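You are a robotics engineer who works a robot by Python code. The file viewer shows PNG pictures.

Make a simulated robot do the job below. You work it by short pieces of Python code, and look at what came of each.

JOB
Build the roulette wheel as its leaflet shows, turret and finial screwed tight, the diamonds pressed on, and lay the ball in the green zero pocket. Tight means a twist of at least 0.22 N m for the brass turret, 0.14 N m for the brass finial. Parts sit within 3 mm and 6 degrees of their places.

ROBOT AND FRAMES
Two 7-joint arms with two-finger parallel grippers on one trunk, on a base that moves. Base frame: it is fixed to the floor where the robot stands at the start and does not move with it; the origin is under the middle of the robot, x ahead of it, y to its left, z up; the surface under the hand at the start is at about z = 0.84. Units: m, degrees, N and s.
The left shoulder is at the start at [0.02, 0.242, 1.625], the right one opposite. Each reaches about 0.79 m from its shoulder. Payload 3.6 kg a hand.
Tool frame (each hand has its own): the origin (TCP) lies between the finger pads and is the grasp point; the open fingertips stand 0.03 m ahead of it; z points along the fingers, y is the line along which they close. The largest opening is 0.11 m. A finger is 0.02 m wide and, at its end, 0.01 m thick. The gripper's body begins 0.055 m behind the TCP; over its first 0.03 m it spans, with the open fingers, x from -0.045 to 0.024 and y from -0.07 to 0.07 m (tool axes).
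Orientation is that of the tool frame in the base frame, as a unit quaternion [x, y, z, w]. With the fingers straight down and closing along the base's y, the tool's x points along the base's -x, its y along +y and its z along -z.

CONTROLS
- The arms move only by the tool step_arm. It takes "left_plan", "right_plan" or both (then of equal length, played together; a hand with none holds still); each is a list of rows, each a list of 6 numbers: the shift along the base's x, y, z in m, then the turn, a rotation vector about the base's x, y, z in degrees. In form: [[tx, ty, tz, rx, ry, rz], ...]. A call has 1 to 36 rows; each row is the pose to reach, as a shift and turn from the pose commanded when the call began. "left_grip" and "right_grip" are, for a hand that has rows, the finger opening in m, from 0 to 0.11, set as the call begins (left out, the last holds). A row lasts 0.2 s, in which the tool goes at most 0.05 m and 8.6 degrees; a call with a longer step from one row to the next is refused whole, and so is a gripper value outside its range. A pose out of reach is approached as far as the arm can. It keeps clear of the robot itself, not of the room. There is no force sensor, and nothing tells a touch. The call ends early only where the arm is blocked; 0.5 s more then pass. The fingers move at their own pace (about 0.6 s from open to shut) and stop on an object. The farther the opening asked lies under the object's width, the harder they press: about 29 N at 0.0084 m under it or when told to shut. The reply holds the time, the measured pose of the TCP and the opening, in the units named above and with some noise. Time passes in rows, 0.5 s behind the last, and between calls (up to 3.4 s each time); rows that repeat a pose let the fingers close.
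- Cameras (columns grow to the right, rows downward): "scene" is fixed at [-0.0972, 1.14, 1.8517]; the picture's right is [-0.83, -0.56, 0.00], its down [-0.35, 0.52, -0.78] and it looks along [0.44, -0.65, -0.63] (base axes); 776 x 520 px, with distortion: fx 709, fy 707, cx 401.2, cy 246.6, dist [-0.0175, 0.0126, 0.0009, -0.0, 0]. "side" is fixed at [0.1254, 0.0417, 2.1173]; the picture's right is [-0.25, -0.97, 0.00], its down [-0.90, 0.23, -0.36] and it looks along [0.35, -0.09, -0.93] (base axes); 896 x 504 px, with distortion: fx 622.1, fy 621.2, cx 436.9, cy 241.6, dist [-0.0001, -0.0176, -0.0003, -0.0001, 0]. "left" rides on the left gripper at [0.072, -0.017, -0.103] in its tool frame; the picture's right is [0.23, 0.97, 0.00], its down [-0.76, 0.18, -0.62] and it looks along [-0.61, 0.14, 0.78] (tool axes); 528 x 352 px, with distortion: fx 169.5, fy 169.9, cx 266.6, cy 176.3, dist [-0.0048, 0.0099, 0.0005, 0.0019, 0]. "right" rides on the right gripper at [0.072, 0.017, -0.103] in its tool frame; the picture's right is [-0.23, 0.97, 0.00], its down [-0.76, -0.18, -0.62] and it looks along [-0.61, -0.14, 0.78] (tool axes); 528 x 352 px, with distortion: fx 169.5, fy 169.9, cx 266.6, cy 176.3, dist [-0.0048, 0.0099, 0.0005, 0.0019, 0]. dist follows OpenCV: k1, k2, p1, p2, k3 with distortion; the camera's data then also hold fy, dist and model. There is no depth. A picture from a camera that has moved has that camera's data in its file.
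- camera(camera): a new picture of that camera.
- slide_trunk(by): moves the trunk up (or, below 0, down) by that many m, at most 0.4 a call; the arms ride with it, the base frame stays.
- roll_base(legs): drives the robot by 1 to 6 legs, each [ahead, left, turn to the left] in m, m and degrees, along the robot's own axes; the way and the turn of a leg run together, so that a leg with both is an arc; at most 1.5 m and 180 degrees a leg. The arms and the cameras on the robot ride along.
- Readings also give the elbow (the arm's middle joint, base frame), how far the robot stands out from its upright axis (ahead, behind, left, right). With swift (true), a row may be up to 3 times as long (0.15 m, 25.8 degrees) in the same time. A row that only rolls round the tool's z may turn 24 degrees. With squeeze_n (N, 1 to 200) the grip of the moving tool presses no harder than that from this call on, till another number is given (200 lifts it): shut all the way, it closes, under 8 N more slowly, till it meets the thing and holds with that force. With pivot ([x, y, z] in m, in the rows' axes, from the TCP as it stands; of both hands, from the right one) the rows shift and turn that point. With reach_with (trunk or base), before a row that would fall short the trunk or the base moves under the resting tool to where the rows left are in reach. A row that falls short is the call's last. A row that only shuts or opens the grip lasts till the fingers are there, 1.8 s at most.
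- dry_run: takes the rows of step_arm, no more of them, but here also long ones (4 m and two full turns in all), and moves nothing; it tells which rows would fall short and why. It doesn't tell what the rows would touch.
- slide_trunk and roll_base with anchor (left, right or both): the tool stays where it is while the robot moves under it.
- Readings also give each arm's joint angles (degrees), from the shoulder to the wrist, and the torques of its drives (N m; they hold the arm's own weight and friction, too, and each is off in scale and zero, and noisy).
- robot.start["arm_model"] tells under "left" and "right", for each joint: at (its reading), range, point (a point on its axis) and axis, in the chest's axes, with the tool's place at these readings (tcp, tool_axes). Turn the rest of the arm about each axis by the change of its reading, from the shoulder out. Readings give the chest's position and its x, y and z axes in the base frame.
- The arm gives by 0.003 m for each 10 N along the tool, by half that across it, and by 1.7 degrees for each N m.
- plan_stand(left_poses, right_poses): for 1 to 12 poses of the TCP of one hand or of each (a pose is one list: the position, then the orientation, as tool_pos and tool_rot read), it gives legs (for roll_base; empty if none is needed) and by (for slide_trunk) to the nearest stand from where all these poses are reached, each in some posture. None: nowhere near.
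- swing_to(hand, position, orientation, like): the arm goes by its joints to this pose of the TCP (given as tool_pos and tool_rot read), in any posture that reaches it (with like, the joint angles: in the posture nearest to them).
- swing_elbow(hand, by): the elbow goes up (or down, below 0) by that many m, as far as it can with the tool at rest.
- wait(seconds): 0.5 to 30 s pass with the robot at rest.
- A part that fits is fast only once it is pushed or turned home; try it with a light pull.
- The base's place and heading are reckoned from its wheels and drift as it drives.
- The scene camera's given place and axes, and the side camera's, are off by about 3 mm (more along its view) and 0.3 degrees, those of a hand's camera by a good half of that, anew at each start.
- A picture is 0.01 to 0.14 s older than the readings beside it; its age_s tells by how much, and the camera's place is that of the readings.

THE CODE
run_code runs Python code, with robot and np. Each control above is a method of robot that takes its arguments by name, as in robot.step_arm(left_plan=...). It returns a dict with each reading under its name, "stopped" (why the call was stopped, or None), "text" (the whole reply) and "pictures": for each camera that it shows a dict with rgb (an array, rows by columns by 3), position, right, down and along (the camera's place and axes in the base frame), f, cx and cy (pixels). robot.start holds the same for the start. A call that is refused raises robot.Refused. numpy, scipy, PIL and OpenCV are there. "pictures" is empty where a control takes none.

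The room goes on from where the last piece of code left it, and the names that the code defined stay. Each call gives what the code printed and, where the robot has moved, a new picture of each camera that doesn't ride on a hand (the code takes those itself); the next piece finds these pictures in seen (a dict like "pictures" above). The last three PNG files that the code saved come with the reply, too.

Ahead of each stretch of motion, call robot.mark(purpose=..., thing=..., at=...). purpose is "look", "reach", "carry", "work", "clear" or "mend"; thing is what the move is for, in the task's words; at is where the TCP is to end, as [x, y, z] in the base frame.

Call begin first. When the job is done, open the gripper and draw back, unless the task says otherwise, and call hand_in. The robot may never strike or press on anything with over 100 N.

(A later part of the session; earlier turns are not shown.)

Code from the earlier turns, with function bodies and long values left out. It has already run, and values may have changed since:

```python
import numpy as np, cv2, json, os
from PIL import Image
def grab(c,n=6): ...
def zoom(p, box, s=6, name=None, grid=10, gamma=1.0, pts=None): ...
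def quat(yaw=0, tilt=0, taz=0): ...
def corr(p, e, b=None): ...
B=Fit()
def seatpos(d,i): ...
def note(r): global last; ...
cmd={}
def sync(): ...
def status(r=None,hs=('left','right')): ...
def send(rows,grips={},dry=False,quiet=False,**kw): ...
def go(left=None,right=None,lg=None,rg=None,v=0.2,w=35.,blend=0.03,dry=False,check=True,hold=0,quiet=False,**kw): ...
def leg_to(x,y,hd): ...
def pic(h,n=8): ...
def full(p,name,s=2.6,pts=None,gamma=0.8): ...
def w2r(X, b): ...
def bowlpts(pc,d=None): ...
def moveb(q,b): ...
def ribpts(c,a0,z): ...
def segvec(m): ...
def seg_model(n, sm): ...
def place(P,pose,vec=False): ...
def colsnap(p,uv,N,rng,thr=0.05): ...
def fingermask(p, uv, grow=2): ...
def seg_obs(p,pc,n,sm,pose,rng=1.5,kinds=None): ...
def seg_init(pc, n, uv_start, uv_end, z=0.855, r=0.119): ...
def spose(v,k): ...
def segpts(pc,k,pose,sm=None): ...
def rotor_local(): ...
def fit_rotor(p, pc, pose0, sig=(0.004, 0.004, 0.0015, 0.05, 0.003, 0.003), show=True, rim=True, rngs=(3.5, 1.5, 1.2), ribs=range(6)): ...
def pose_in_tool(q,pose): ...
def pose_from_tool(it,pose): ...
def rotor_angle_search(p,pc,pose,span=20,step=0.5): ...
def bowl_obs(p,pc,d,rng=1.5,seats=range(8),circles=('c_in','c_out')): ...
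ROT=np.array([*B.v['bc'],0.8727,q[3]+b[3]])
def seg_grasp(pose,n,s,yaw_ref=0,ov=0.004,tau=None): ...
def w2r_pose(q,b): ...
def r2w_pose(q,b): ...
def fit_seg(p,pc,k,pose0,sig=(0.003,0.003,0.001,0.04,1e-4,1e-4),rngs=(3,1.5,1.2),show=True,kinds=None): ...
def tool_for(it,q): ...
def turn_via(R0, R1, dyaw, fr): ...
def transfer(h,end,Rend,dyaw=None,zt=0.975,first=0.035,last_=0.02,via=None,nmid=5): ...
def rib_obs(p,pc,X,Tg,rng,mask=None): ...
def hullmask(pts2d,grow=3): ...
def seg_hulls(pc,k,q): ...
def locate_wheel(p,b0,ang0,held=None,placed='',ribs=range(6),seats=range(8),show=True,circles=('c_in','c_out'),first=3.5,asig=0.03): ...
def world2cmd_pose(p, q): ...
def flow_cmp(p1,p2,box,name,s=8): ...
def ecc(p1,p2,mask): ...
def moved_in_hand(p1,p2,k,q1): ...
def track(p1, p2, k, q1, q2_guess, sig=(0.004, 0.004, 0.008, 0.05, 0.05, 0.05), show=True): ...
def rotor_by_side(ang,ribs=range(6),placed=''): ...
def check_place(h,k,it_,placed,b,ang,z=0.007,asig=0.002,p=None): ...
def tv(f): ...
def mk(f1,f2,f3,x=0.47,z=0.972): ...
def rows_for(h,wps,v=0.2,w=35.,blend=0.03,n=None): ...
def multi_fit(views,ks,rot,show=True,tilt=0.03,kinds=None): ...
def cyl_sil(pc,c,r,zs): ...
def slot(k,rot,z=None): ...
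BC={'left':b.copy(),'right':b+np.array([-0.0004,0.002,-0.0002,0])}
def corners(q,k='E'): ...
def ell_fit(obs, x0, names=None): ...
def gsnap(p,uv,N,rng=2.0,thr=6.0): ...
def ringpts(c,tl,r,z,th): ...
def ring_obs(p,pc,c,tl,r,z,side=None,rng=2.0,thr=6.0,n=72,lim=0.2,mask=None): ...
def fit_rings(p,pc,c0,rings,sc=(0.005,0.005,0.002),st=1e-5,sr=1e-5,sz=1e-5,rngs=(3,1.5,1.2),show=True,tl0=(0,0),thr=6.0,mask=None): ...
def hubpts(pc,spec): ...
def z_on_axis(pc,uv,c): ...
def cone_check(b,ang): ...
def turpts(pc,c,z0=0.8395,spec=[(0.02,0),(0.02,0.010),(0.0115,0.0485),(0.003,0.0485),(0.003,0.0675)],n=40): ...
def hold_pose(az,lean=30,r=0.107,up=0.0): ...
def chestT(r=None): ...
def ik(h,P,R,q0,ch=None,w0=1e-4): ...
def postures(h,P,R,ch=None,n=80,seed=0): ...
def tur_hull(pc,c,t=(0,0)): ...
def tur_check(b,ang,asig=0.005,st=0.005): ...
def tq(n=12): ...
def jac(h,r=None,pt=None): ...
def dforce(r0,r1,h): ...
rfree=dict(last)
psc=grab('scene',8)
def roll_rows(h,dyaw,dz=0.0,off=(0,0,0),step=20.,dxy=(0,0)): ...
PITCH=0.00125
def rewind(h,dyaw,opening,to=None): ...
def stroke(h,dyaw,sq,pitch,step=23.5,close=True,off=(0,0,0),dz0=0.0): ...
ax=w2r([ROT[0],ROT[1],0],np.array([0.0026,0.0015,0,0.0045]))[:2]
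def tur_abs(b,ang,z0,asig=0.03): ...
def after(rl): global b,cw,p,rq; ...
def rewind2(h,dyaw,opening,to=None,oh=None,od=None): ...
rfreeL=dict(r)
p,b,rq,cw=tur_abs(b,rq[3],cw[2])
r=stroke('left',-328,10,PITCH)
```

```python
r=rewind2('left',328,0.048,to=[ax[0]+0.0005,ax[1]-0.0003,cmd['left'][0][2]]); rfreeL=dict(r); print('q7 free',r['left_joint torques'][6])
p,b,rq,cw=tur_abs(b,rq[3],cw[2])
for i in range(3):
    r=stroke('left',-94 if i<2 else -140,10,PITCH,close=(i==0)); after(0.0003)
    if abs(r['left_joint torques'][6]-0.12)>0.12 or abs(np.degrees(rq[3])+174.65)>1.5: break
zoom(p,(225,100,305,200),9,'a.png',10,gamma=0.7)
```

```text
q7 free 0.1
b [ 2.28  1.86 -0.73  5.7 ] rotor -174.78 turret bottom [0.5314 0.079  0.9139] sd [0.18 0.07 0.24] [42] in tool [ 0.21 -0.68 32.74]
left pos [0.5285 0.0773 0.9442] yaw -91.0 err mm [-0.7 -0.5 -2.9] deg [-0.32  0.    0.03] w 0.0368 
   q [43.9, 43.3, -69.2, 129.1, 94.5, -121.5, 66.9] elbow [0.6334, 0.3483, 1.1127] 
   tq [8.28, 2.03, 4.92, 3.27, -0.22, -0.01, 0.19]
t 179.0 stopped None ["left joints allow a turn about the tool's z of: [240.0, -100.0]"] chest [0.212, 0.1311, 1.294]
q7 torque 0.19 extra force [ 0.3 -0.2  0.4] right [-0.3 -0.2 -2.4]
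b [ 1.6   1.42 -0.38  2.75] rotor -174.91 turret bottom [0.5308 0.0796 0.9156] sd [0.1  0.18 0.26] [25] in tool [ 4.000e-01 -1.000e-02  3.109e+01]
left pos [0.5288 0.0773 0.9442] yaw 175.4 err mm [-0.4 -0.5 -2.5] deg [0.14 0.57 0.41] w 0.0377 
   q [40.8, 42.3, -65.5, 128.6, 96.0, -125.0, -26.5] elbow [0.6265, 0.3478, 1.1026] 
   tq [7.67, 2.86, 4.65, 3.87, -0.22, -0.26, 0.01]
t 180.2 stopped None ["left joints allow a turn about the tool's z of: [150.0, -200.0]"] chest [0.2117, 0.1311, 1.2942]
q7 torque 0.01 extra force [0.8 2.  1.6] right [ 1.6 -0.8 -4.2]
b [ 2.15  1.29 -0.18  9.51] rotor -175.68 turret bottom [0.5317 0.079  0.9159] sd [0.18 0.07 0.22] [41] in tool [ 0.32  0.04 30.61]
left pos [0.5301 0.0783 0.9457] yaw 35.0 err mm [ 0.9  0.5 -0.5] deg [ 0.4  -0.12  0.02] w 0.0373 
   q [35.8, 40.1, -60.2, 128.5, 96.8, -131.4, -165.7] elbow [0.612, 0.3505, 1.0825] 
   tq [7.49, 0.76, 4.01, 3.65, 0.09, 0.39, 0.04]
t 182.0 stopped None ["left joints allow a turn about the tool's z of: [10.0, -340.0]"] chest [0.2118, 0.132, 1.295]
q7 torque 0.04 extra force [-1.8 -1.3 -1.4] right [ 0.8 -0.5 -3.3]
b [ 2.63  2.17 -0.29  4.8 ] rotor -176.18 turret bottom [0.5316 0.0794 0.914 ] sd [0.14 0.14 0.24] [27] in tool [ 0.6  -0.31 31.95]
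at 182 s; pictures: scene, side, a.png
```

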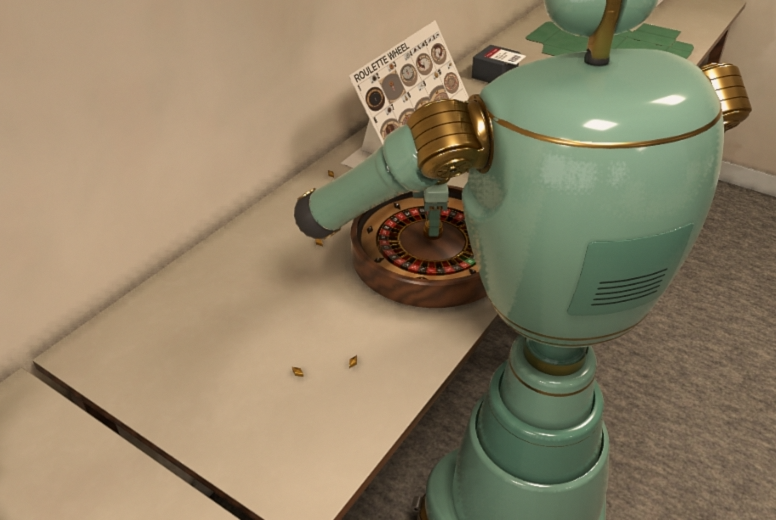

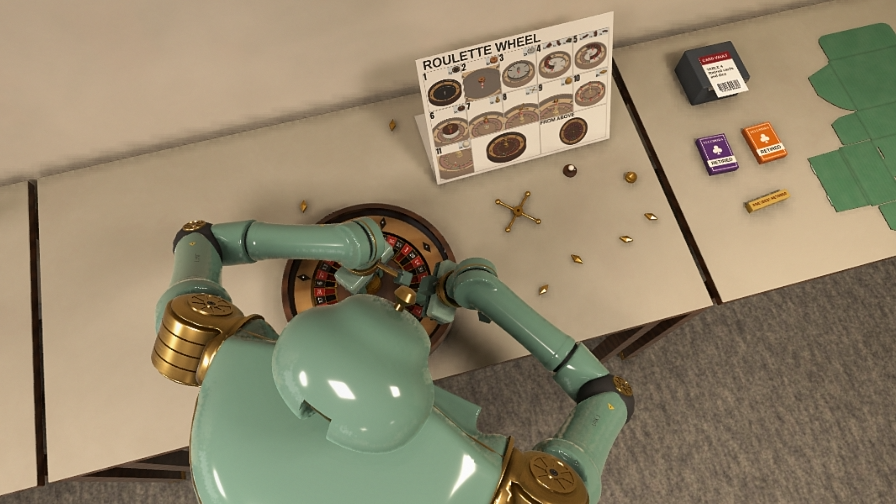

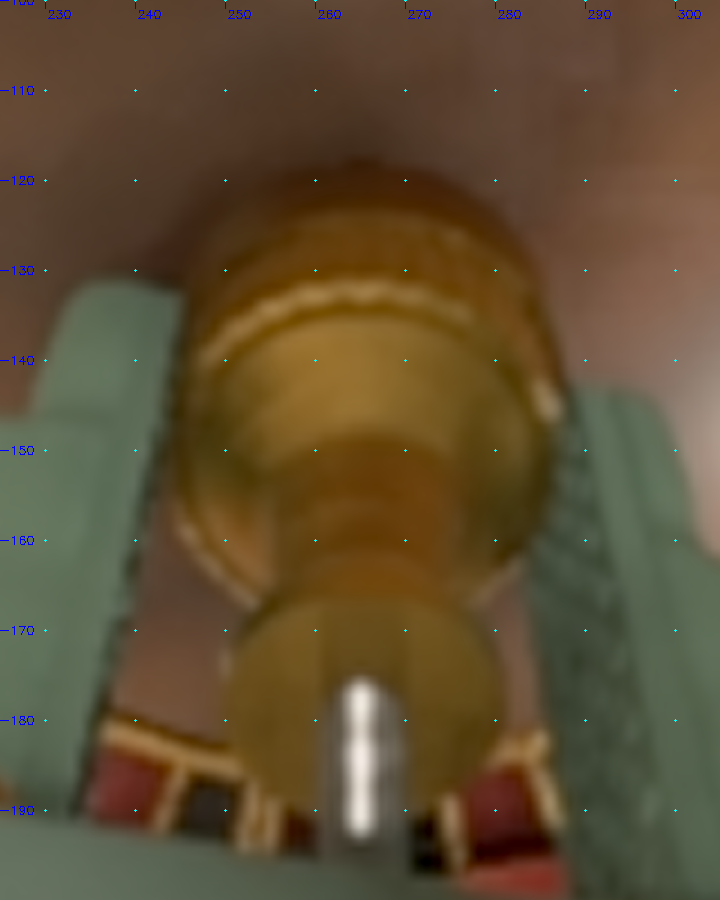

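```python
r=rewind2('left',165,0.048,to=[ax[0]+0.0003,ax[1],0.9470]); rfreeL=dict(r); status(r); print('q7 free',r['left_joint torques'][6])
p,b,rq,cw=tur_abs(b,rq[3],0.9138)
r=stroke('left',-12,22,0,step=6); after(0.0)
```

```text
left pos [0.5284 0.0787 0.9468] yaw -159.7 err mm [-0.6  0.6 -0.2] deg [-0.13  0.09  0.28] w 0.0474 
   q [41.1, 42.6, -66.2, 129.1, 95.0, -124.4, -1.6] elbow [0.6299, 0.3483, 1.1044] 
   tq [8.24, 2.4, 4.65, 3.22, 0.02, 0.06, 0.08]
right pos [ 0.4726 -0.0202  0.9164] yaw 60.2 err mm [ 1.  -0.3  3.2] deg [ 0.44 -0.03  0.25] w 0.0002 
   q [44.1, 19.3, -74.0, 104.4, 80.6, -82.1, -2.8] elbow [0.1772, -0.2508, 1.0643] 
   tq [10.14, -1.81, 3.09, 3.28, 0.06, 0.01, -0.02]
t 184.4 stopped None ["left joints allow a turn about the tool's z of: [170.0, -170.0]"] chest [0.2122, 0.1326, 1.2942]
q7 free 0.08
b [ 2.53  1.83 -0.37  7.11] rotor -175.95 turret bottom [0.5319 0.0791 0.9163] sd [0.15 0.11 0.22] [46] in tool [1.000e-02 9.200e-01 3.034e+01]
left pos [0.5287 0.0774 0.9458] yaw -171.6 err mm [-0.3 -0.7 -1.2] deg [0.43 0.38 0.38] w 0.0378 
   q [41.6, 42.4, -66.4, 128.8, 95.9, -124.7, -13.1] elbow [0.6307, 0.3476, 1.1038] 
   tq [7.32, 1.52, 3.97, 3.64, 0.35, 0.06, -0.12]
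t 185.9 stopped None ["left joints allow a turn about the tool's z of: [160.0, -180.0]"] chest [0.2121, 0.1325, 1.2942]
q7 torque -0.12 extra force [-1.2  1.2 -0.1] right [ 1.7 -1.5 -3.6]
b [ 2.69  1.31  0.14 11.39] rotor -176.57 turret bottom [0.5312 0.0793 0.9167] sd [0.17 0.08 0.22] [54] in tool [-5.300e-01 -1.000e-02  3.042e+01]
at 186 s; pictures: scene, side
```

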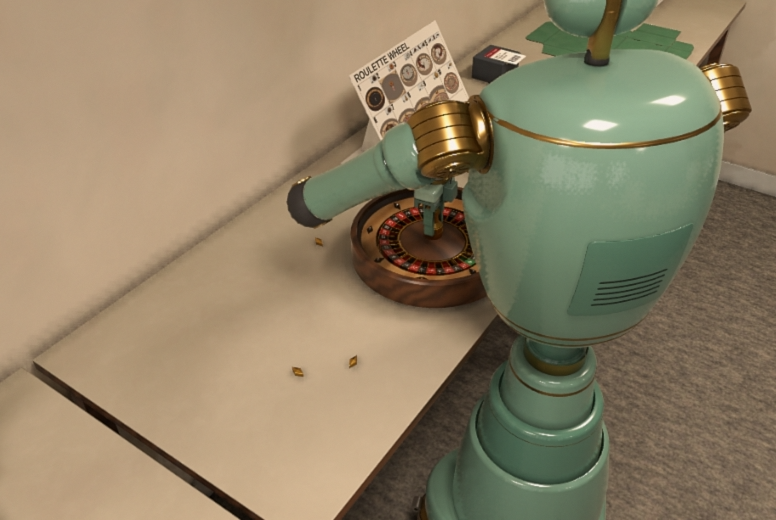

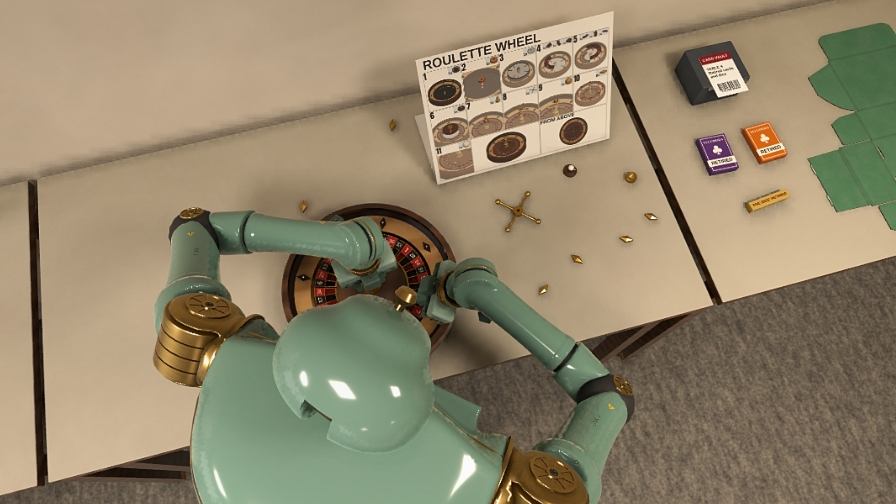

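```python
pa=p
r=stroke('left',-12,22,0,step=6,close=False); after(0.0); status(r,['right'])
Image.fromarray(np.hstack([zoom(pa,(225,100,305,200),8,gamma=0.7),zoom(p,(225,100,305,200),8,gamma=0.7)])).save('a.png')
```

```text
left pos [0.5279 0.0774 0.9471] yaw 176.8 err mm [-1.1 -0.7  0.1] deg [0.35 0.22 0.79] w 0.0365 
   q [41.7, 42.3, -66.6, 128.8, 96.0, -125.0, -24.4] elbow [0.6307, 0.3476, 1.1038] 
   tq [7.34, 1.57, 4.05, 3.82, 0.4, -0.03, -0.19]
t 186.5 stopped None ["left joints allow a turn about the tool's z of: [150.0, -190.0]"] chest [0.212, 0.1325, 1.2942]
q7 torque -0.19 extra force [-1.1  2.   1. ] right [ 1.3 -1.4 -4. ]
b [ 2.23  1.42 -0.09 16.4 ] rotor -176.61 turret bottom [0.5316 0.0797 0.9162] sd [0.18 0.07 0.23] [35] in tool [ 0.33 -0.23 30.7 ]
right pos [ 0.4721 -0.02    0.9168] yaw 60.3 err mm [ 0.5 -0.1  3.6] deg [0.39 0.06 0.26] w 0.0002 
   q [44.1, 19.3, -74.0, 104.5, 80.8, -82.1, -2.8] elbow [0.1772, -0.2508, 1.0643] 
   tq [10.19, -1.32, 3.64, 2.85, -0.42, 0.03, -0.09]
t 186.5 stopped None ["left joints allow a turn about the tool's z of: [150.0, -190.0]"] chest [0.212, 0.1325, 1.2942]
at 187 s; pictures: scene, side, a.png
```

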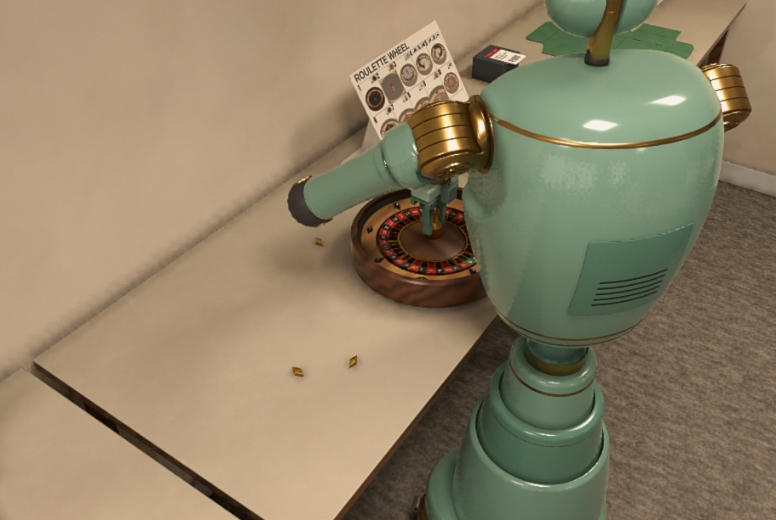

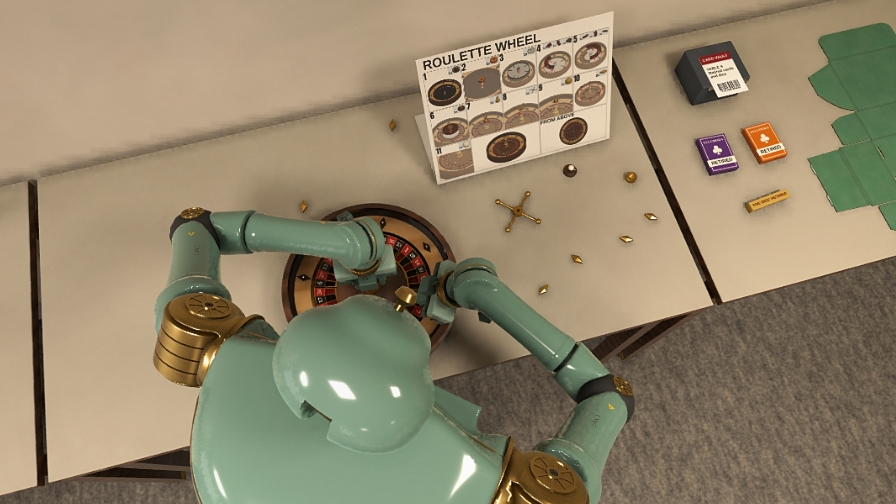

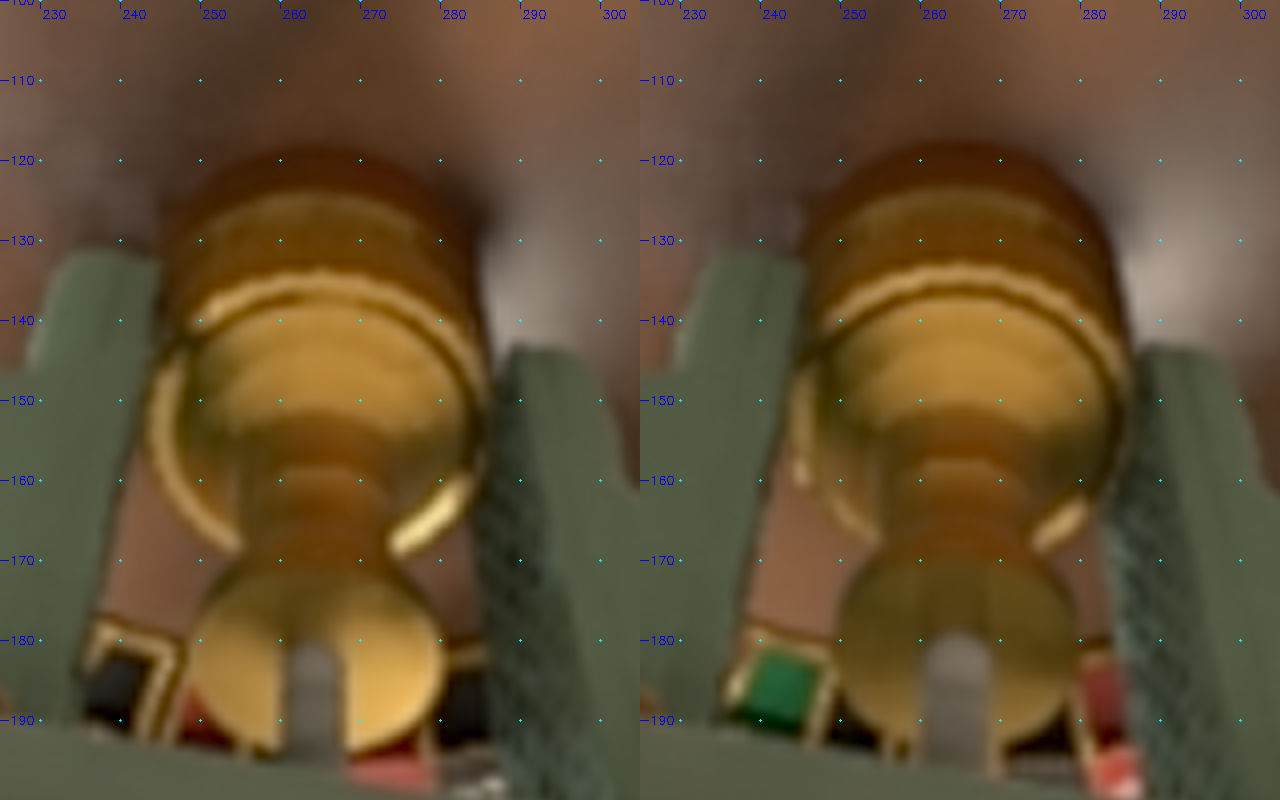

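```python
def go2(left=None,right=None,lg=None,rg=None,v=0.2,w=35.,blend=0.03,pre=0,post=0,dry=False,quiet=False,**kw):
    # like go, with `pre` rows at rest first (the fingers open or shut in them)
    W_={h:x for h,x in [('left',left),('right',right)] if x is not None}
    n=max(len(rows_for(h,x,v,w,blend)) for h,x in W_.items())
    rows={h:[[0.]*6]*pre+rows_for(h,x,v,w,blend,n) for h,x in W_.items()}
    for h in rows: rows[h]+=[rows[h][-1]]*post
    r=robot.dry_run(**{h+'_plan':rw for h,rw in rows.items()})
    if dry: print('dry:',n,r['text']); return r
    if 'every row is in reach' not in r['text']: print('NOT MOVED:',r['text']); raise RuntimeError('dry')
    return send(rows,{'left':lg,'right':rg},quiet=quiet,**kw)
Pl,Rl=cmd['left']; Pr,Rr=cmd['right']
robot.mark(purpose='clear',thing='brass turret',at=[0.582,0.188,1.04])
Wl=[(Pl+[0,0,0.085],Rl),(np.array([0.582,0.188,1.045]),quat(-110))]
Wr=[(Pr+[0,0,0.02],Rr),(Pr+[-0.018,-0.04,0.075],Rr)]
go2(left=Wl,right=Wr,lg=0.05,pre=1,v=0.15,w=40,blend=0.02)
pR5=pic('right',8); pL5=pic('left',8)
full(pR5,'a.png'); full(pL5,'b.png')
psc=grab('scene',8); zoom(psc,(410,190,460,250),14,'c.png',10,gamma=0.7)
```

```text
NOT MOVED: left hand would fall short: row 13, 14, 15 (row 13: joint 4 at its end (1 is at the shoulder); short by 0.007 m and 4.0 degrees; the last pose is in reach with the trunk moved by 0.05 m; with reach_with the robot looks for a place from which the rows are in reach)
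Traceback (most recent call last):
  File "code138", line 15, in <module>
    go2(left=Wl,right=Wr,lg=0.05,pre=1,v=0.15,w=40,blend=0.02)
    ~~~^^^^^^^^^^^^^^^^^^^^^^^^^^^^^^^^^^^^^^^^^^^^^^^^^^^^^^^
  File "code138", line 9, in go2
    if 'every row is in reach' not in r['text']: print('NOT MOVED:',r['text']); raise RuntimeError('dry')
                                                                                ^^^^^^^^^^^^^^^^^^^^^^^^^
RuntimeError: dry
at 187 s; pictures: scene, side
```

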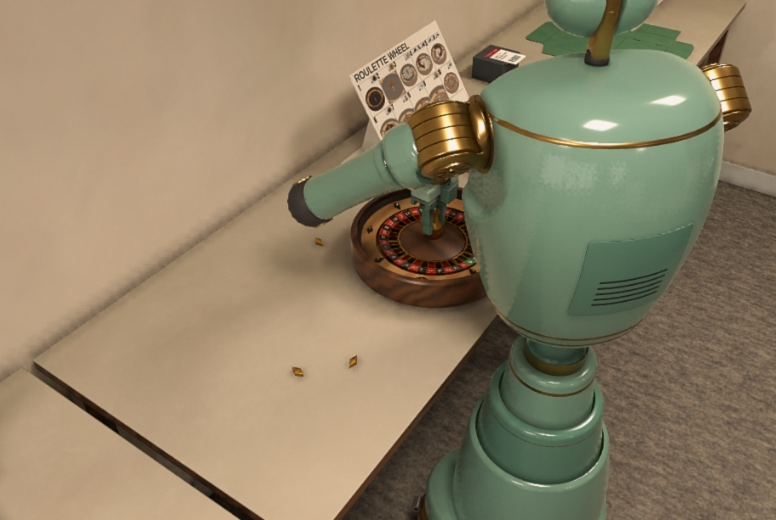

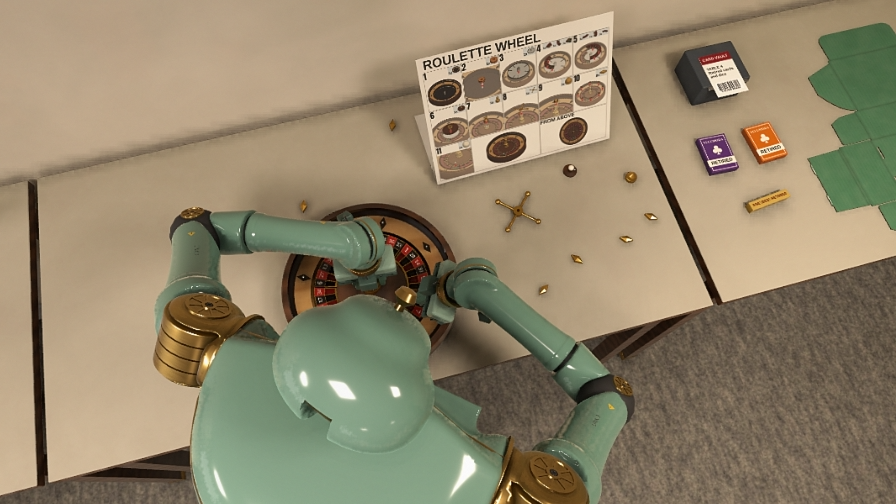

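```python
robot.mark(purpose='clear',thing='brass turret',at=[0.625,0.18,1.025])
Wl=[(Pl+[0,0,0.08],Rl),(np.array([0.625,0.18,1.025]),quat(-115))]
go2(left=Wl,right=Wr,lg=0.05,pre=1,v=0.15,w=40,blend=0.015)
pR5=pic('right',8); pL5=pic('left',8)
full(pR5,'a.png'); full(pL5,'b.png')
psc=grab('scene',8); zoom(psc,(410,190,460,250),14,'c.png',10,gamma=0.7)
```

```text
left pos [0.6255 0.1806 1.0252] yaw -114.7 err mm [0.5 0.6 0.2] deg [-0.32  0.07  0.25] w 0.0506 
   q [49.5, 73.5, -59.1, 135.3, 108.0, -108.5, 18.4] elbow [0.6421, 0.4713, 1.227] 
   tq [6.37, 5.23, 5.51, 1.22, 0.0, -0.03, 0.16]
right pos [ 0.4541 -0.0598  0.9873] yaw 60.1 err mm [ 0.5  0.1 -0.9] deg [0.19 0.24 0.12] w 0.0002 
   q [51.5, 27.0, -70.3, 115.2, 92.8, -89.2, 3.4] elbow [0.1647, -0.2975, 1.1056] 
   tq [12.11, -1.59, 4.72, 3.16, 0.3, 0.38, -0.06]
t 190.0 stopped None ["left joints allow a turn about the tool's z of: [210.0, -150.0]", "right joints allow a turn about the tool's z of: [160.0, -170.0]"] chest [0.2123, 0.1326, 1.2946]
at 190 s; pictures: scene, side, a.png, b.png, c.png
```

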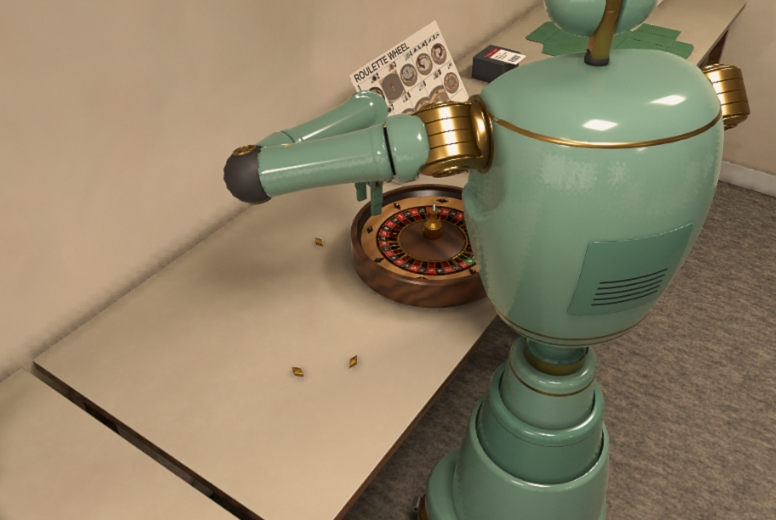

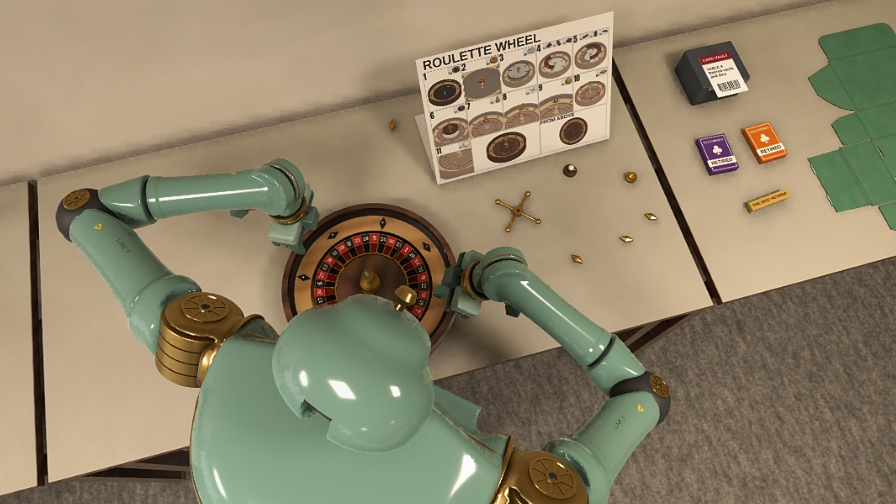

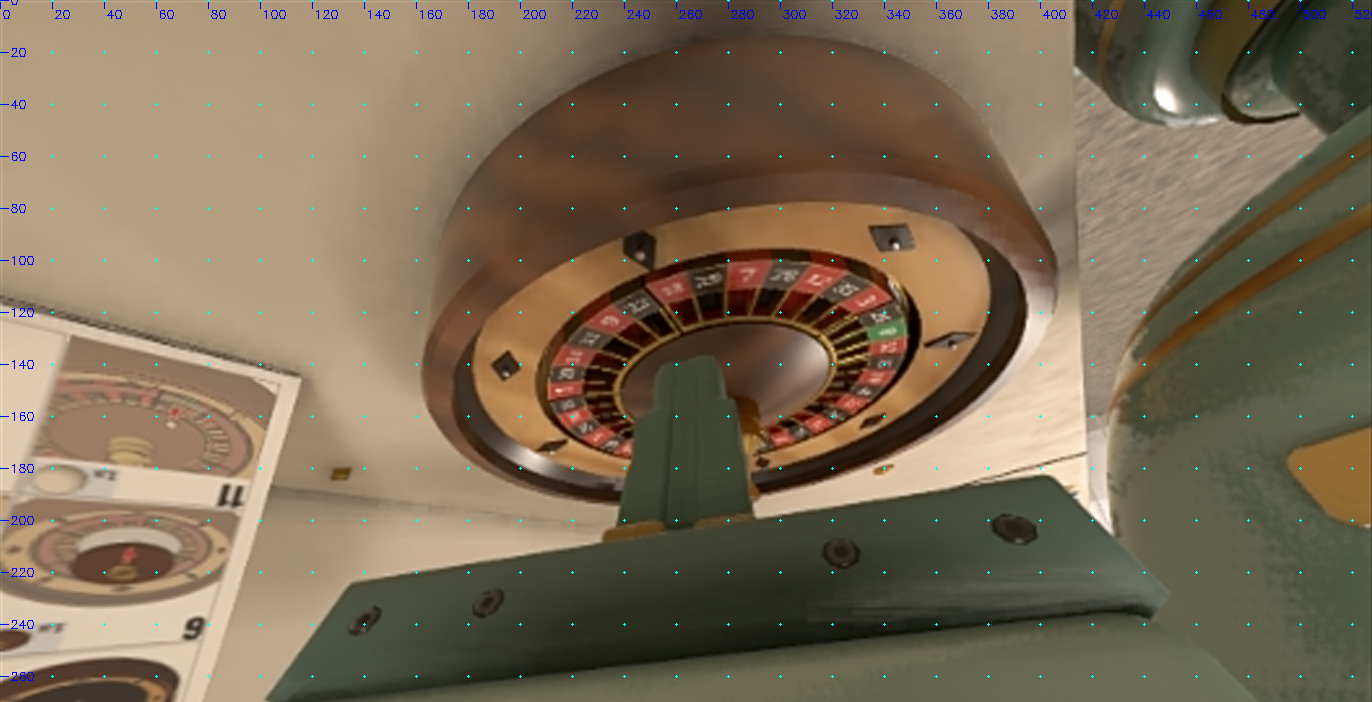

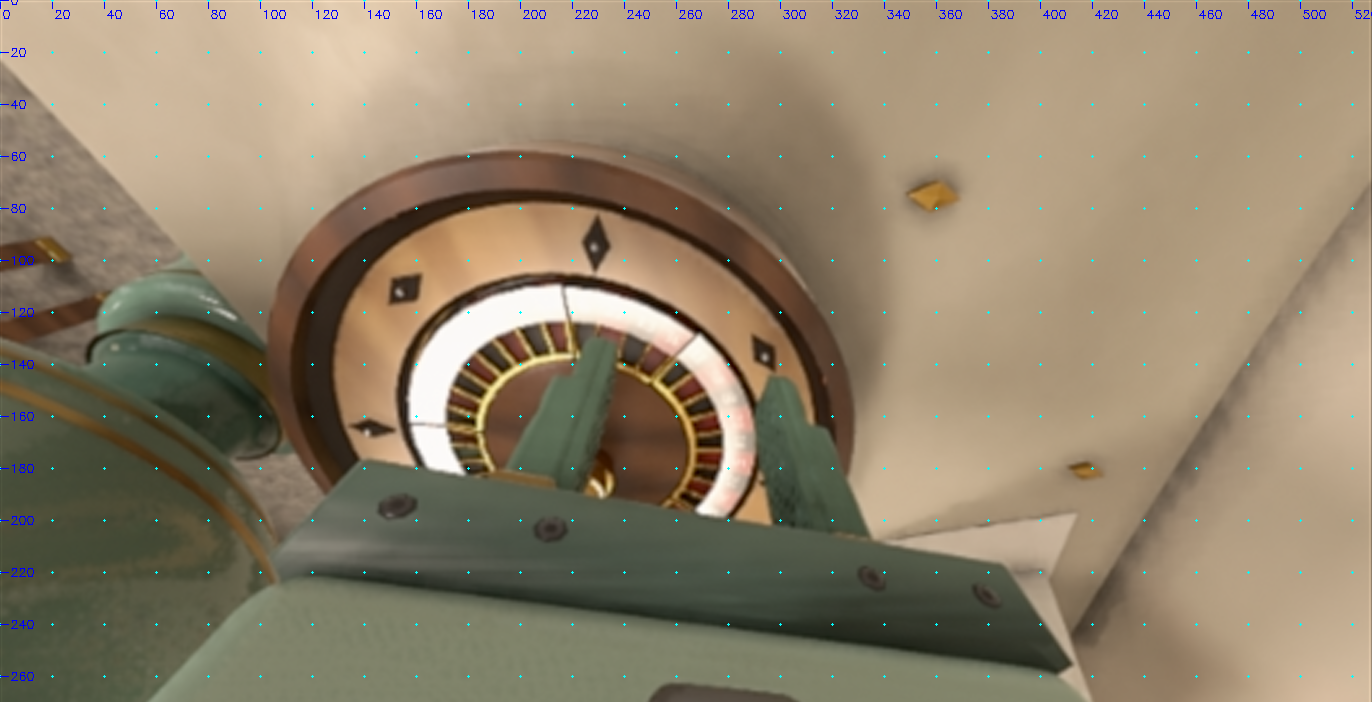

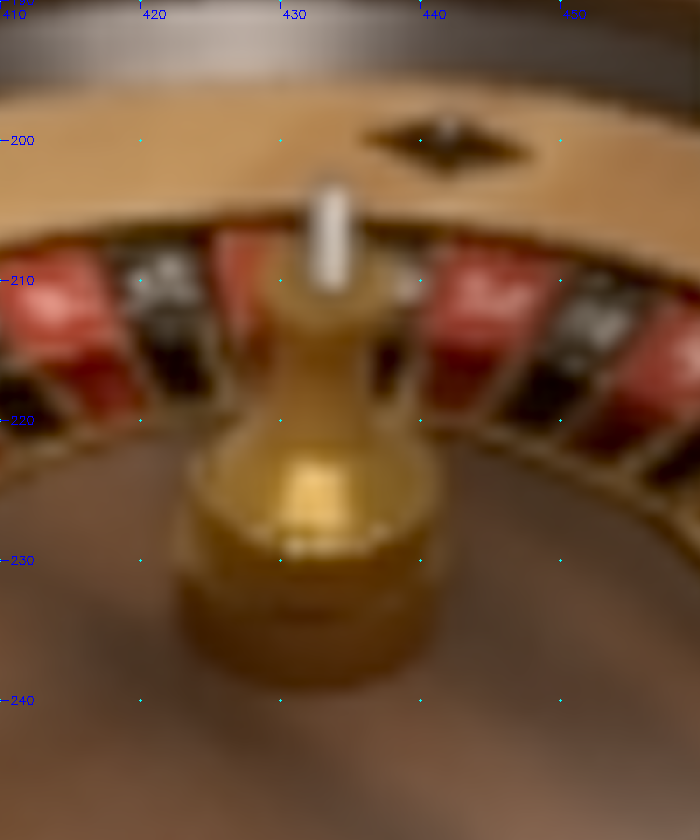

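```python
ps=grab('side',10); pcs=corr(ps,B.v['side'])
zoom(ps,(485,150,675,305),7,'a.png',10,gamma=0.9)
print({k:B.v[k].round(4) for k in ['ball','cb1','cb2','cb3','cb4','d1','d2','d3','d4','d5','d6','d7','seat','bc','pad','c_in','c_out','c_bot','c_top']})
PT={'cross':(0.634,-0.273,0.872),'finial':(0.649,-0.548,0.875),'ball':(0.704,-0.42,0.883),'d1':(0.925,-0.0535,0.871),'d2':(0.7695,0.188,0.871),'d3':(0.556,0.5135,0.871),'d4':(0.4845,0.436,0.871),'d5':(0.447,-0.272,0.871),'d6':(0.496,-0.365,0.871),'d7':(0.511,-0.483,0.871),'d8':(0.545,-0.56,0.871),'top':(0.5313,0.0797,1.005),'green':(0.446,0.098,0.91)}
for i in range(8): PT['s%d'%i]=(*seatpos(B.v,i)[:2],0.923)
def reach_tab(st):
    x,y,hd=st; c,s=np.cos(np.radians(hd)),np.sin(np.radians(hd)); out={}
    for h,sg in(('left',1),('right',-1)):
        S=np.array([x+0.022*c-sg*0.242*s,y+0.022*s+sg*0.242*c,1.294])
        out[h]={k:round(float(np.linalg.norm(np.array(v)+[0,0,0.19]-S)),3) for k,v in PT.items()}
        print(st,h,{k:v for k,v in out[h].items() if v<0.64})
    print('   from base axis',{k:round(float(np.hypot(PT[k][0]-x,PT[k][1]-y)),3) for k in['s3','s4','s5','s6','green','d5']})
for st in [(0.18,-0.03,0),(0.19,-0.02,0),(0.19,-0.03,5),(0.195,-0.25,-45)]: reach_tab(st)
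```

```text
{'ball': array([ 0.7031, -0.4197,  0.8571]), 'cb1': array([ 0.6684, -0.2363,  0.8458]), 'cb2': array([ 0.6694, -0.3069,  0.8474]), 'cb3': array([ 0.5994, -0.3087,  0.8459]), 'cb4': array([ 0.5967, -0.2376,  0.8467]), 'd1': array([ 0.9241, -0.0534,  0.8433]), 'd2': array([0.7693, 0.1877, 0.8432]), 'd3': array([0.5562, 0.5136, 0.8432]), 'd4': array([0.4852, 0.4365, 0.8438]), 'd5': array([ 0.4469, -0.2718,  0.8421]), 'd6': array([ 0.4953, -0.3638,  0.8413]), 'd7': array([ 0.5109, -0.4827,  0.8431]), 'seat': array([ 0.1419,  0.8907, -0.3896]), 'bc': array([0.5313, 0.0798]), 'pad': array([0.0094, 0.0554, 0.0299]), 'c_in': array([0.1253, 0.8874]), 'c_out': array([0.1579, 0.8917]), 'c_bot': array([0.1799, 0.8463]), 'c_top': array([0.1787, 0.9119])}
(0.18, -0.03, 0) left {'d2': 0.614, 'd3': 0.52, 'd4': 0.429, 'd5': 0.59, 'top': 0.368, 'green': 0.332, 's0': 0.529, 's1': 0.501, 's2': 0.424, 's3': 0.329, 's4': 0.28, 's5': 0.327, 's6': 0.422, 's7': 0.499}
(0.18, -0.03, 0) right {'cross': 0.49, 'finial': 0.573, 'ball': 0.568, 'd5': 0.338, 'd6': 0.386, 'd7': 0.441, 'd8': 0.505, 'top': 0.492, 'green': 0.484, 's0': 0.578, 's3': 0.584, 's4': 0.486, 's5': 0.401, 's6': 0.397, 's7': 0.479}
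   from base axis {'s3': 0.382, 's4': 0.274, 's5': 0.227, 's6': 0.298, 'green': 0.295, 'd5': 0.36}
(0.19, -0.02, 0) left {'d2': 0.605, 'd3': 0.508, 'd4': 0.418, 'd5': 0.595, 'top': 0.363, 'green': 0.328, 's0': 0.524, 's1': 0.493, 's2': 0.415, 's3': 0.321, 's4': 0.276, 's5': 0.327, 's6': 0.422, 's7': 0.497}
(0.19, -0.02, 0) right {'cross': 0.482, 'finial': 0.57, 'ball': 0.562, 'd5': 0.331, 'd6': 0.382, 'd7': 0.439, 'd8': 0.504, 'top': 0.478, 'green': 0.471, 's0': 0.565, 's1': 0.627, 's2': 0.629, 's3': 0.571, 's4': 0.474, 's5': 0.388, 's6': 0.384, 's7': 0.466}
   from base axis {'s3': 0.368, 's4': 0.26, 's5': 0.215, 's6': 0.289, 'green': 0.282, 'd5': 0.36}
(0.19, -0.03, 5) left {'d2': 0.624, 'd3': 0.527, 'd4': 0.436, 'd5': 0.596, 'top': 0.379, 'green': 0.341, 's0': 0.539, 's1': 0.511, 's2': 0.434, 's3': 0.338, 's4': 0.288, 's5': 0.335, 's6': 0.43, 's7': 0.509}
(0.19, -0.03, 5) right {'cross': 0.463, 'finial': 0.551, 'ball': 0.542, 'd5': 0.316, 'd6': 0.364, 'd7': 0.421, 'd8': 0.486, 'top': 0.47, 'green': 0.467, 's0': 0.552, 's1': 0.616, 's2': 0.622, 's3': 0.568, 's4': 0.472, 's5': 0.384, 's6': 0.374, 's7': 0.453}
   from base axis {'s3': 0.374, 's4': 0.266, 's5': 0.218, 's6': 0.288, 'green': 0.286, 'd5': 0.353}
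(0.195, -0.25, -45) left {'cross': 0.386, 'finial': 0.574, 'ball': 0.509, 'd1': 0.593, 'd2': 0.533, 'd4': 0.588, 'd5': 0.3, 'd6': 0.375, 'd7': 0.471, 'd8': 0.546, 'top': 0.25, 'green': 0.281, 's0': 0.355, 's1': 0.405, 's2': 0.409, 's3': 0.367, 's4': 0.292, 's5': 0.218, 's6': 0.209, 's7': 0.276}
(0.195, -0.25, -45) right {'d5': 0.498, 'd6': 0.518, 'd7': 0.528, 'd8': 0.57, 's5': 0.613, 's6': 0.611}
   from base axis {'s3': 0.54, 's4': 0.435, 's5': 0.343, 's6': 0.345, 'green': 0.429, 'd5': 0.253}
at 190 s; pictures: a.png
```

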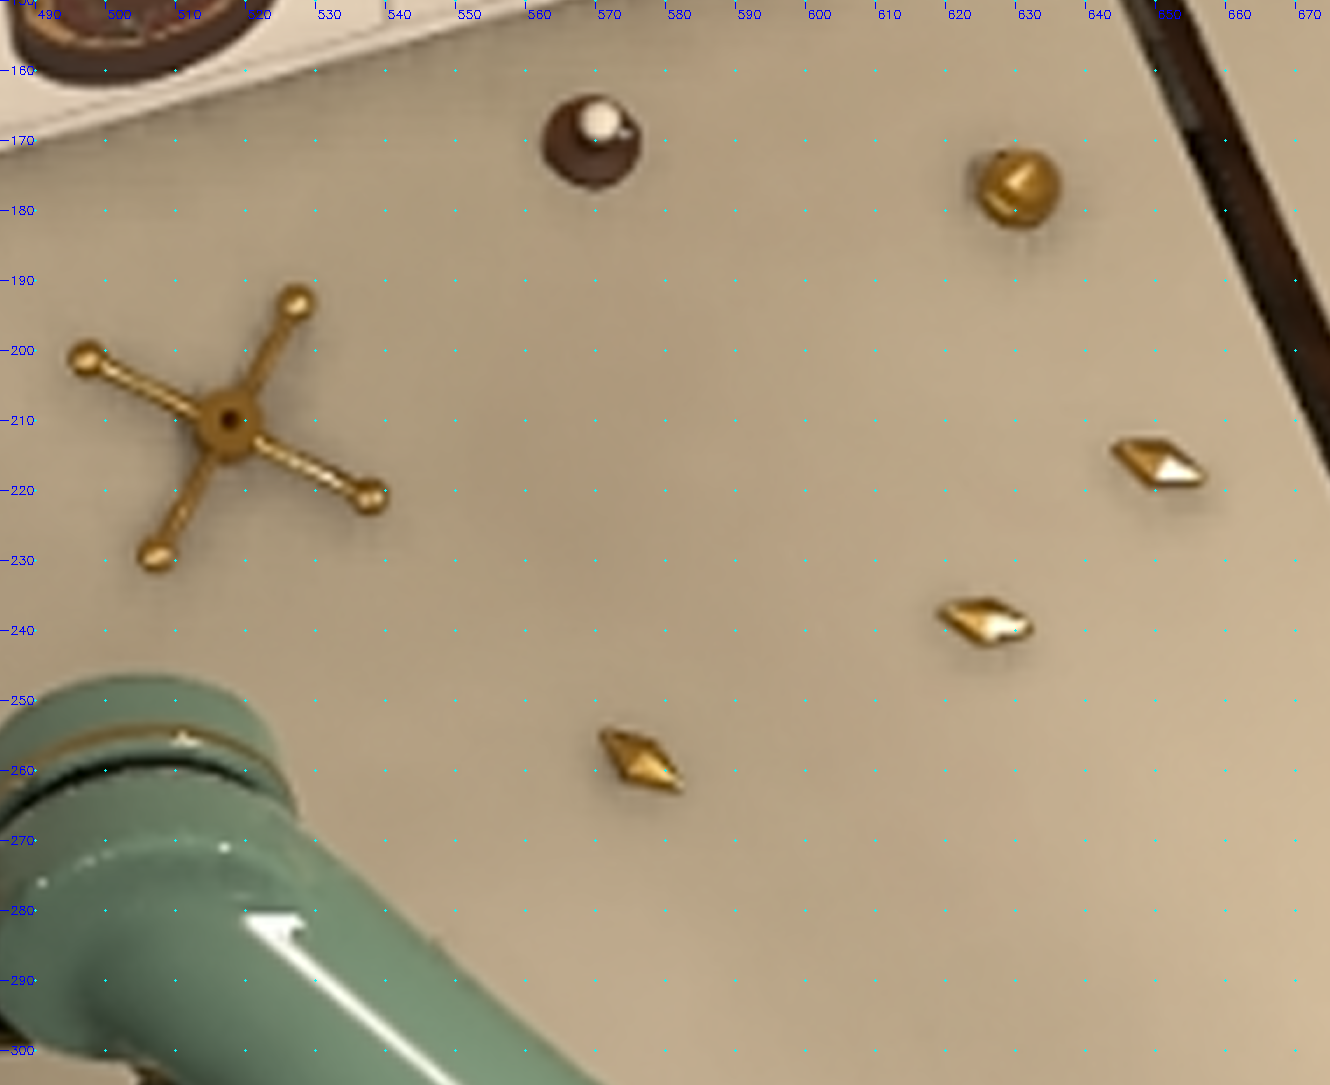

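```python
robot.mark(purpose='reach',thing='brass cross',at=[0.634,-0.273,0.872])
lg=leg_to(0.17,-0.05,0); print(lg)
r=note(robot.roll_base(legs=[lg])); sync(); status(r); print(r['robot x, y, heading'])
pl=pic('left',8); pr=pic('right',8)
bL,rq=locate_wheel(pl,BC['left'],np.radians(-176.5),placed='ABCDEF',asig=0.02)
bR,rq=locate_wheel(pr,bL,np.radians(-176.5),placed='ABCDEF',asig=0.02)
full(pl,'a.png',pts=bowlpts(pl['cam'],B.v) if False else None); full(pr,'b.png')
```

```text
[0.04517368141717509, -0.19871455860513368, 40.0]
left pos [0.4781 0.2487 1.0256] yaw -75.0 err mm [0. 0. 0.] deg [0. 0. 0.] w 0.0506 
   q [49.4, 73.5, -59.1, 135.3, 107.9, -108.5, 18.3] elbow [0.3009, 0.4824, 1.226] 
   tq [6.81, 4.88, 5.39, 1.31, -0.03, -0.03, 0.16]
right pos [ 0.5015 -0.0448  0.9877] yaw 100.0 err mm [0. 0. 0.] deg [0. 0. 0.] w 0.0002 
   q [51.5, 27.0, -70.3, 115.2, 92.8, -89.2, 3.4] elbow [0.4345, -0.4131, 1.1063] 
   tq [11.55, -1.29, 4.88, 3.59, 0.24, 0.45, -0.05]
t 192.5 stopped None [] chest [0.1934, -0.0529, 1.2948]
[0.165, -0.0573, -0.0]
b mm [ 4.44 -1.67  0.71  0.52] sd [0.47 0.6  0.73 2.65] tilt [ 0.02 -0.05] rotor -176.64+-0.34 rc [ 0.11 -0.21  0.18] rms 0.45 [11, 3, 24] rib 0
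    B off mm [ 0.52 -0.26  0.04] deg -0.08 40
    C off mm [-0.26 -0.14 -0.04] deg 0.03 11
b mm [ 2.57 -3.89 -0.17  4.64] sd [0.17 0.16 0.22 1.1 ] tilt [-0.02  0.04] rotor -175.94+-0.20 rc [-0.36 -0.07 -0.46] rms 0.75 [42, 58, 72] rib 0
    A off mm [0.28 0.42 0.18] deg 0.35 15
    B off mm [-0.9  -1.21 -0.79] deg 0.21 12
    C off mm [ 0.89 -0.12  0.05] deg 0.01 21
    D off mm [0.55 0.81 0.84] deg 0.15 63
    E off mm [-2.4  -0.85 -0.99] deg 0.75 20
    F off mm [0.15 0.67 0.26] deg -0.26 37
at 193 s; pictures: scene, side, a.png, b.png
```

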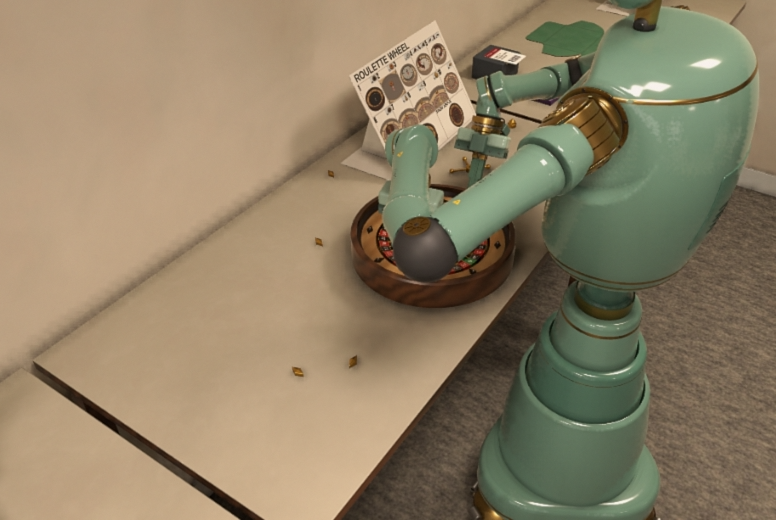

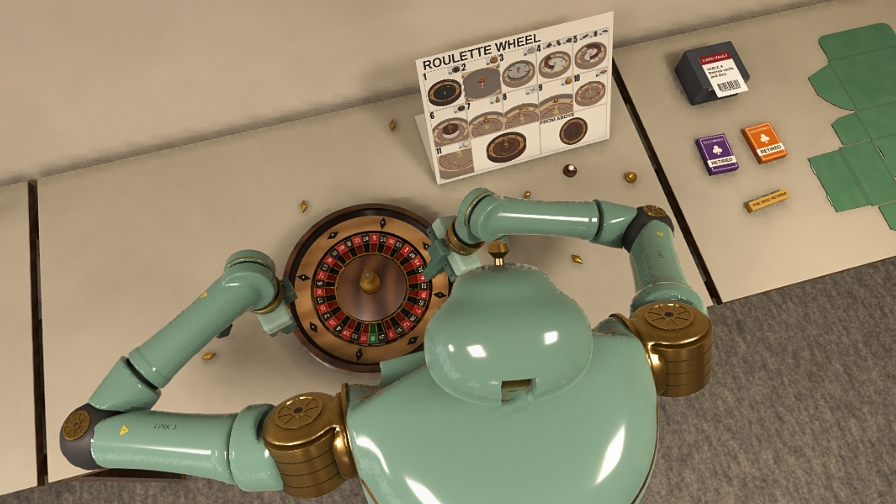

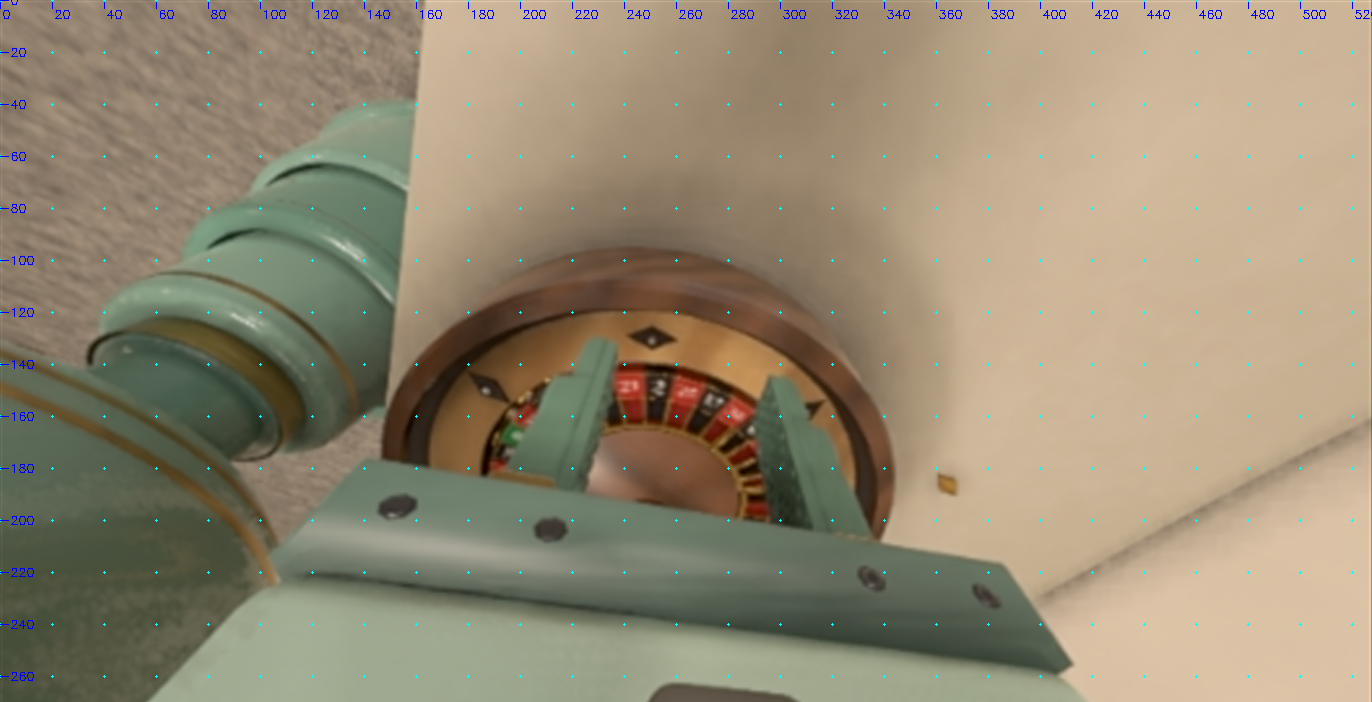

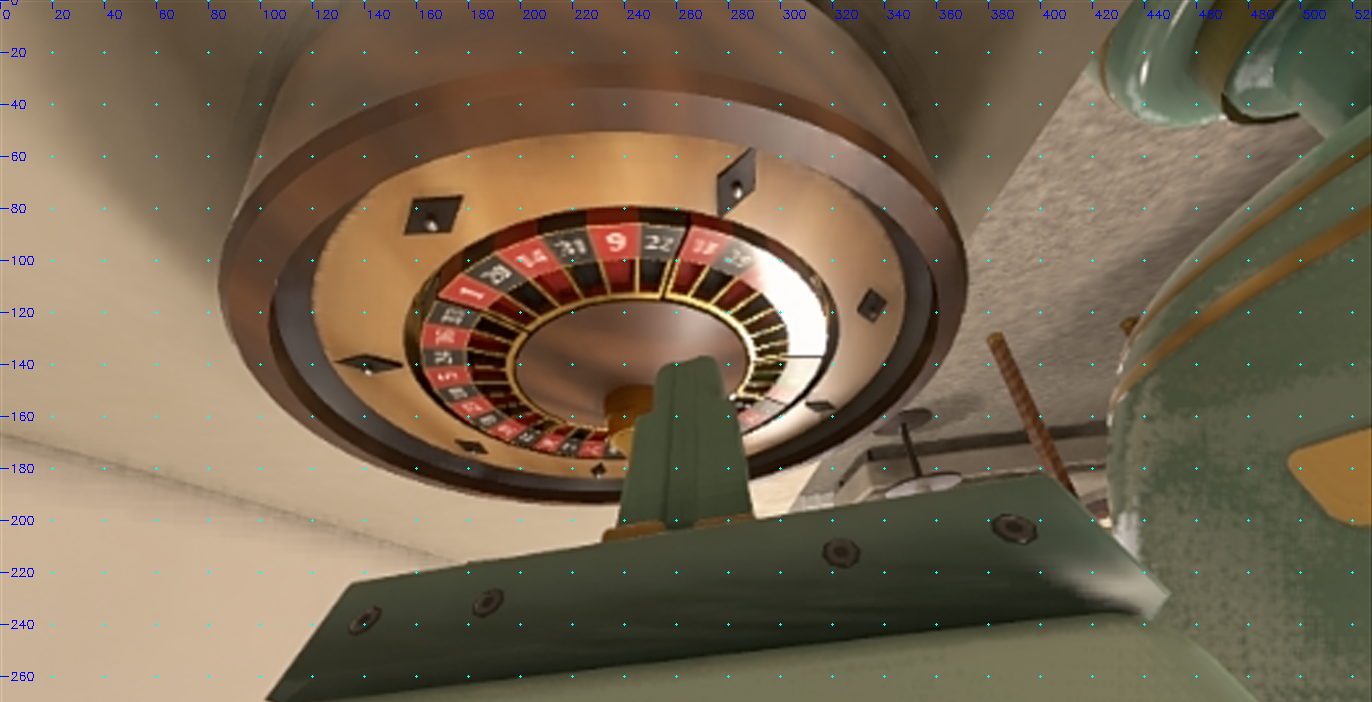

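```python
BC={'left':np.array([0.004,-0.002,0.0005,0.003]),'right':np.array([0.0026,-0.0039,-0.0002,0.0046])}
ROT[3]=np.radians(-176.3)
XC=np.mean([B.v['cb%d'%i] for i in range(1,5)],0); print(XC)
gx=w2r([XC[0],XC[1],0.8395+0.0012+0.03],BC['right']); Rx=quat(91)
robot.mark(purpose='reach',thing='brass cross',at=gx.tolist())
W=[(np.array([0.56,-0.17,0.985]),turn_via(cmd['right'][1],Rx,-9,0.6)),(gx+[-0.005,0.01,0.06],Rx),(gx+[0,0,0.028],Rx)]
go(right=W,rg=0.04,v=0.22)
p=pic('right',8); pX1=p
full(p,'a.png')
zoom(p,(205,70,330,195),8,'b.png',10,gamma=0.8)
```

```text
[ 0.63346018 -0.27236888  0.84646346]
right pos [ 0.6298 -0.2692  0.8976] yaw 91.0 err mm [ 0.5 -0.3 -1.3] deg [-0.17  0.48 -0.03] w 0.0398 
   q [56.5, 38.3, -73.3, 89.7, 92.0, -99.4, -11.4] elbow [0.4267, -0.4669, 1.1417] 
   tq [13.56, 1.73, 5.08, 2.6, 0.0, 0.07, -0.03]
t 194.8 stopped None ["right joints allow a turn about the tool's z of: [180.0, -160.0]"] chest [0.1938, -0.0528, 1.2946]
at 195 s; pictures: scene, side, a.png, b.png
```

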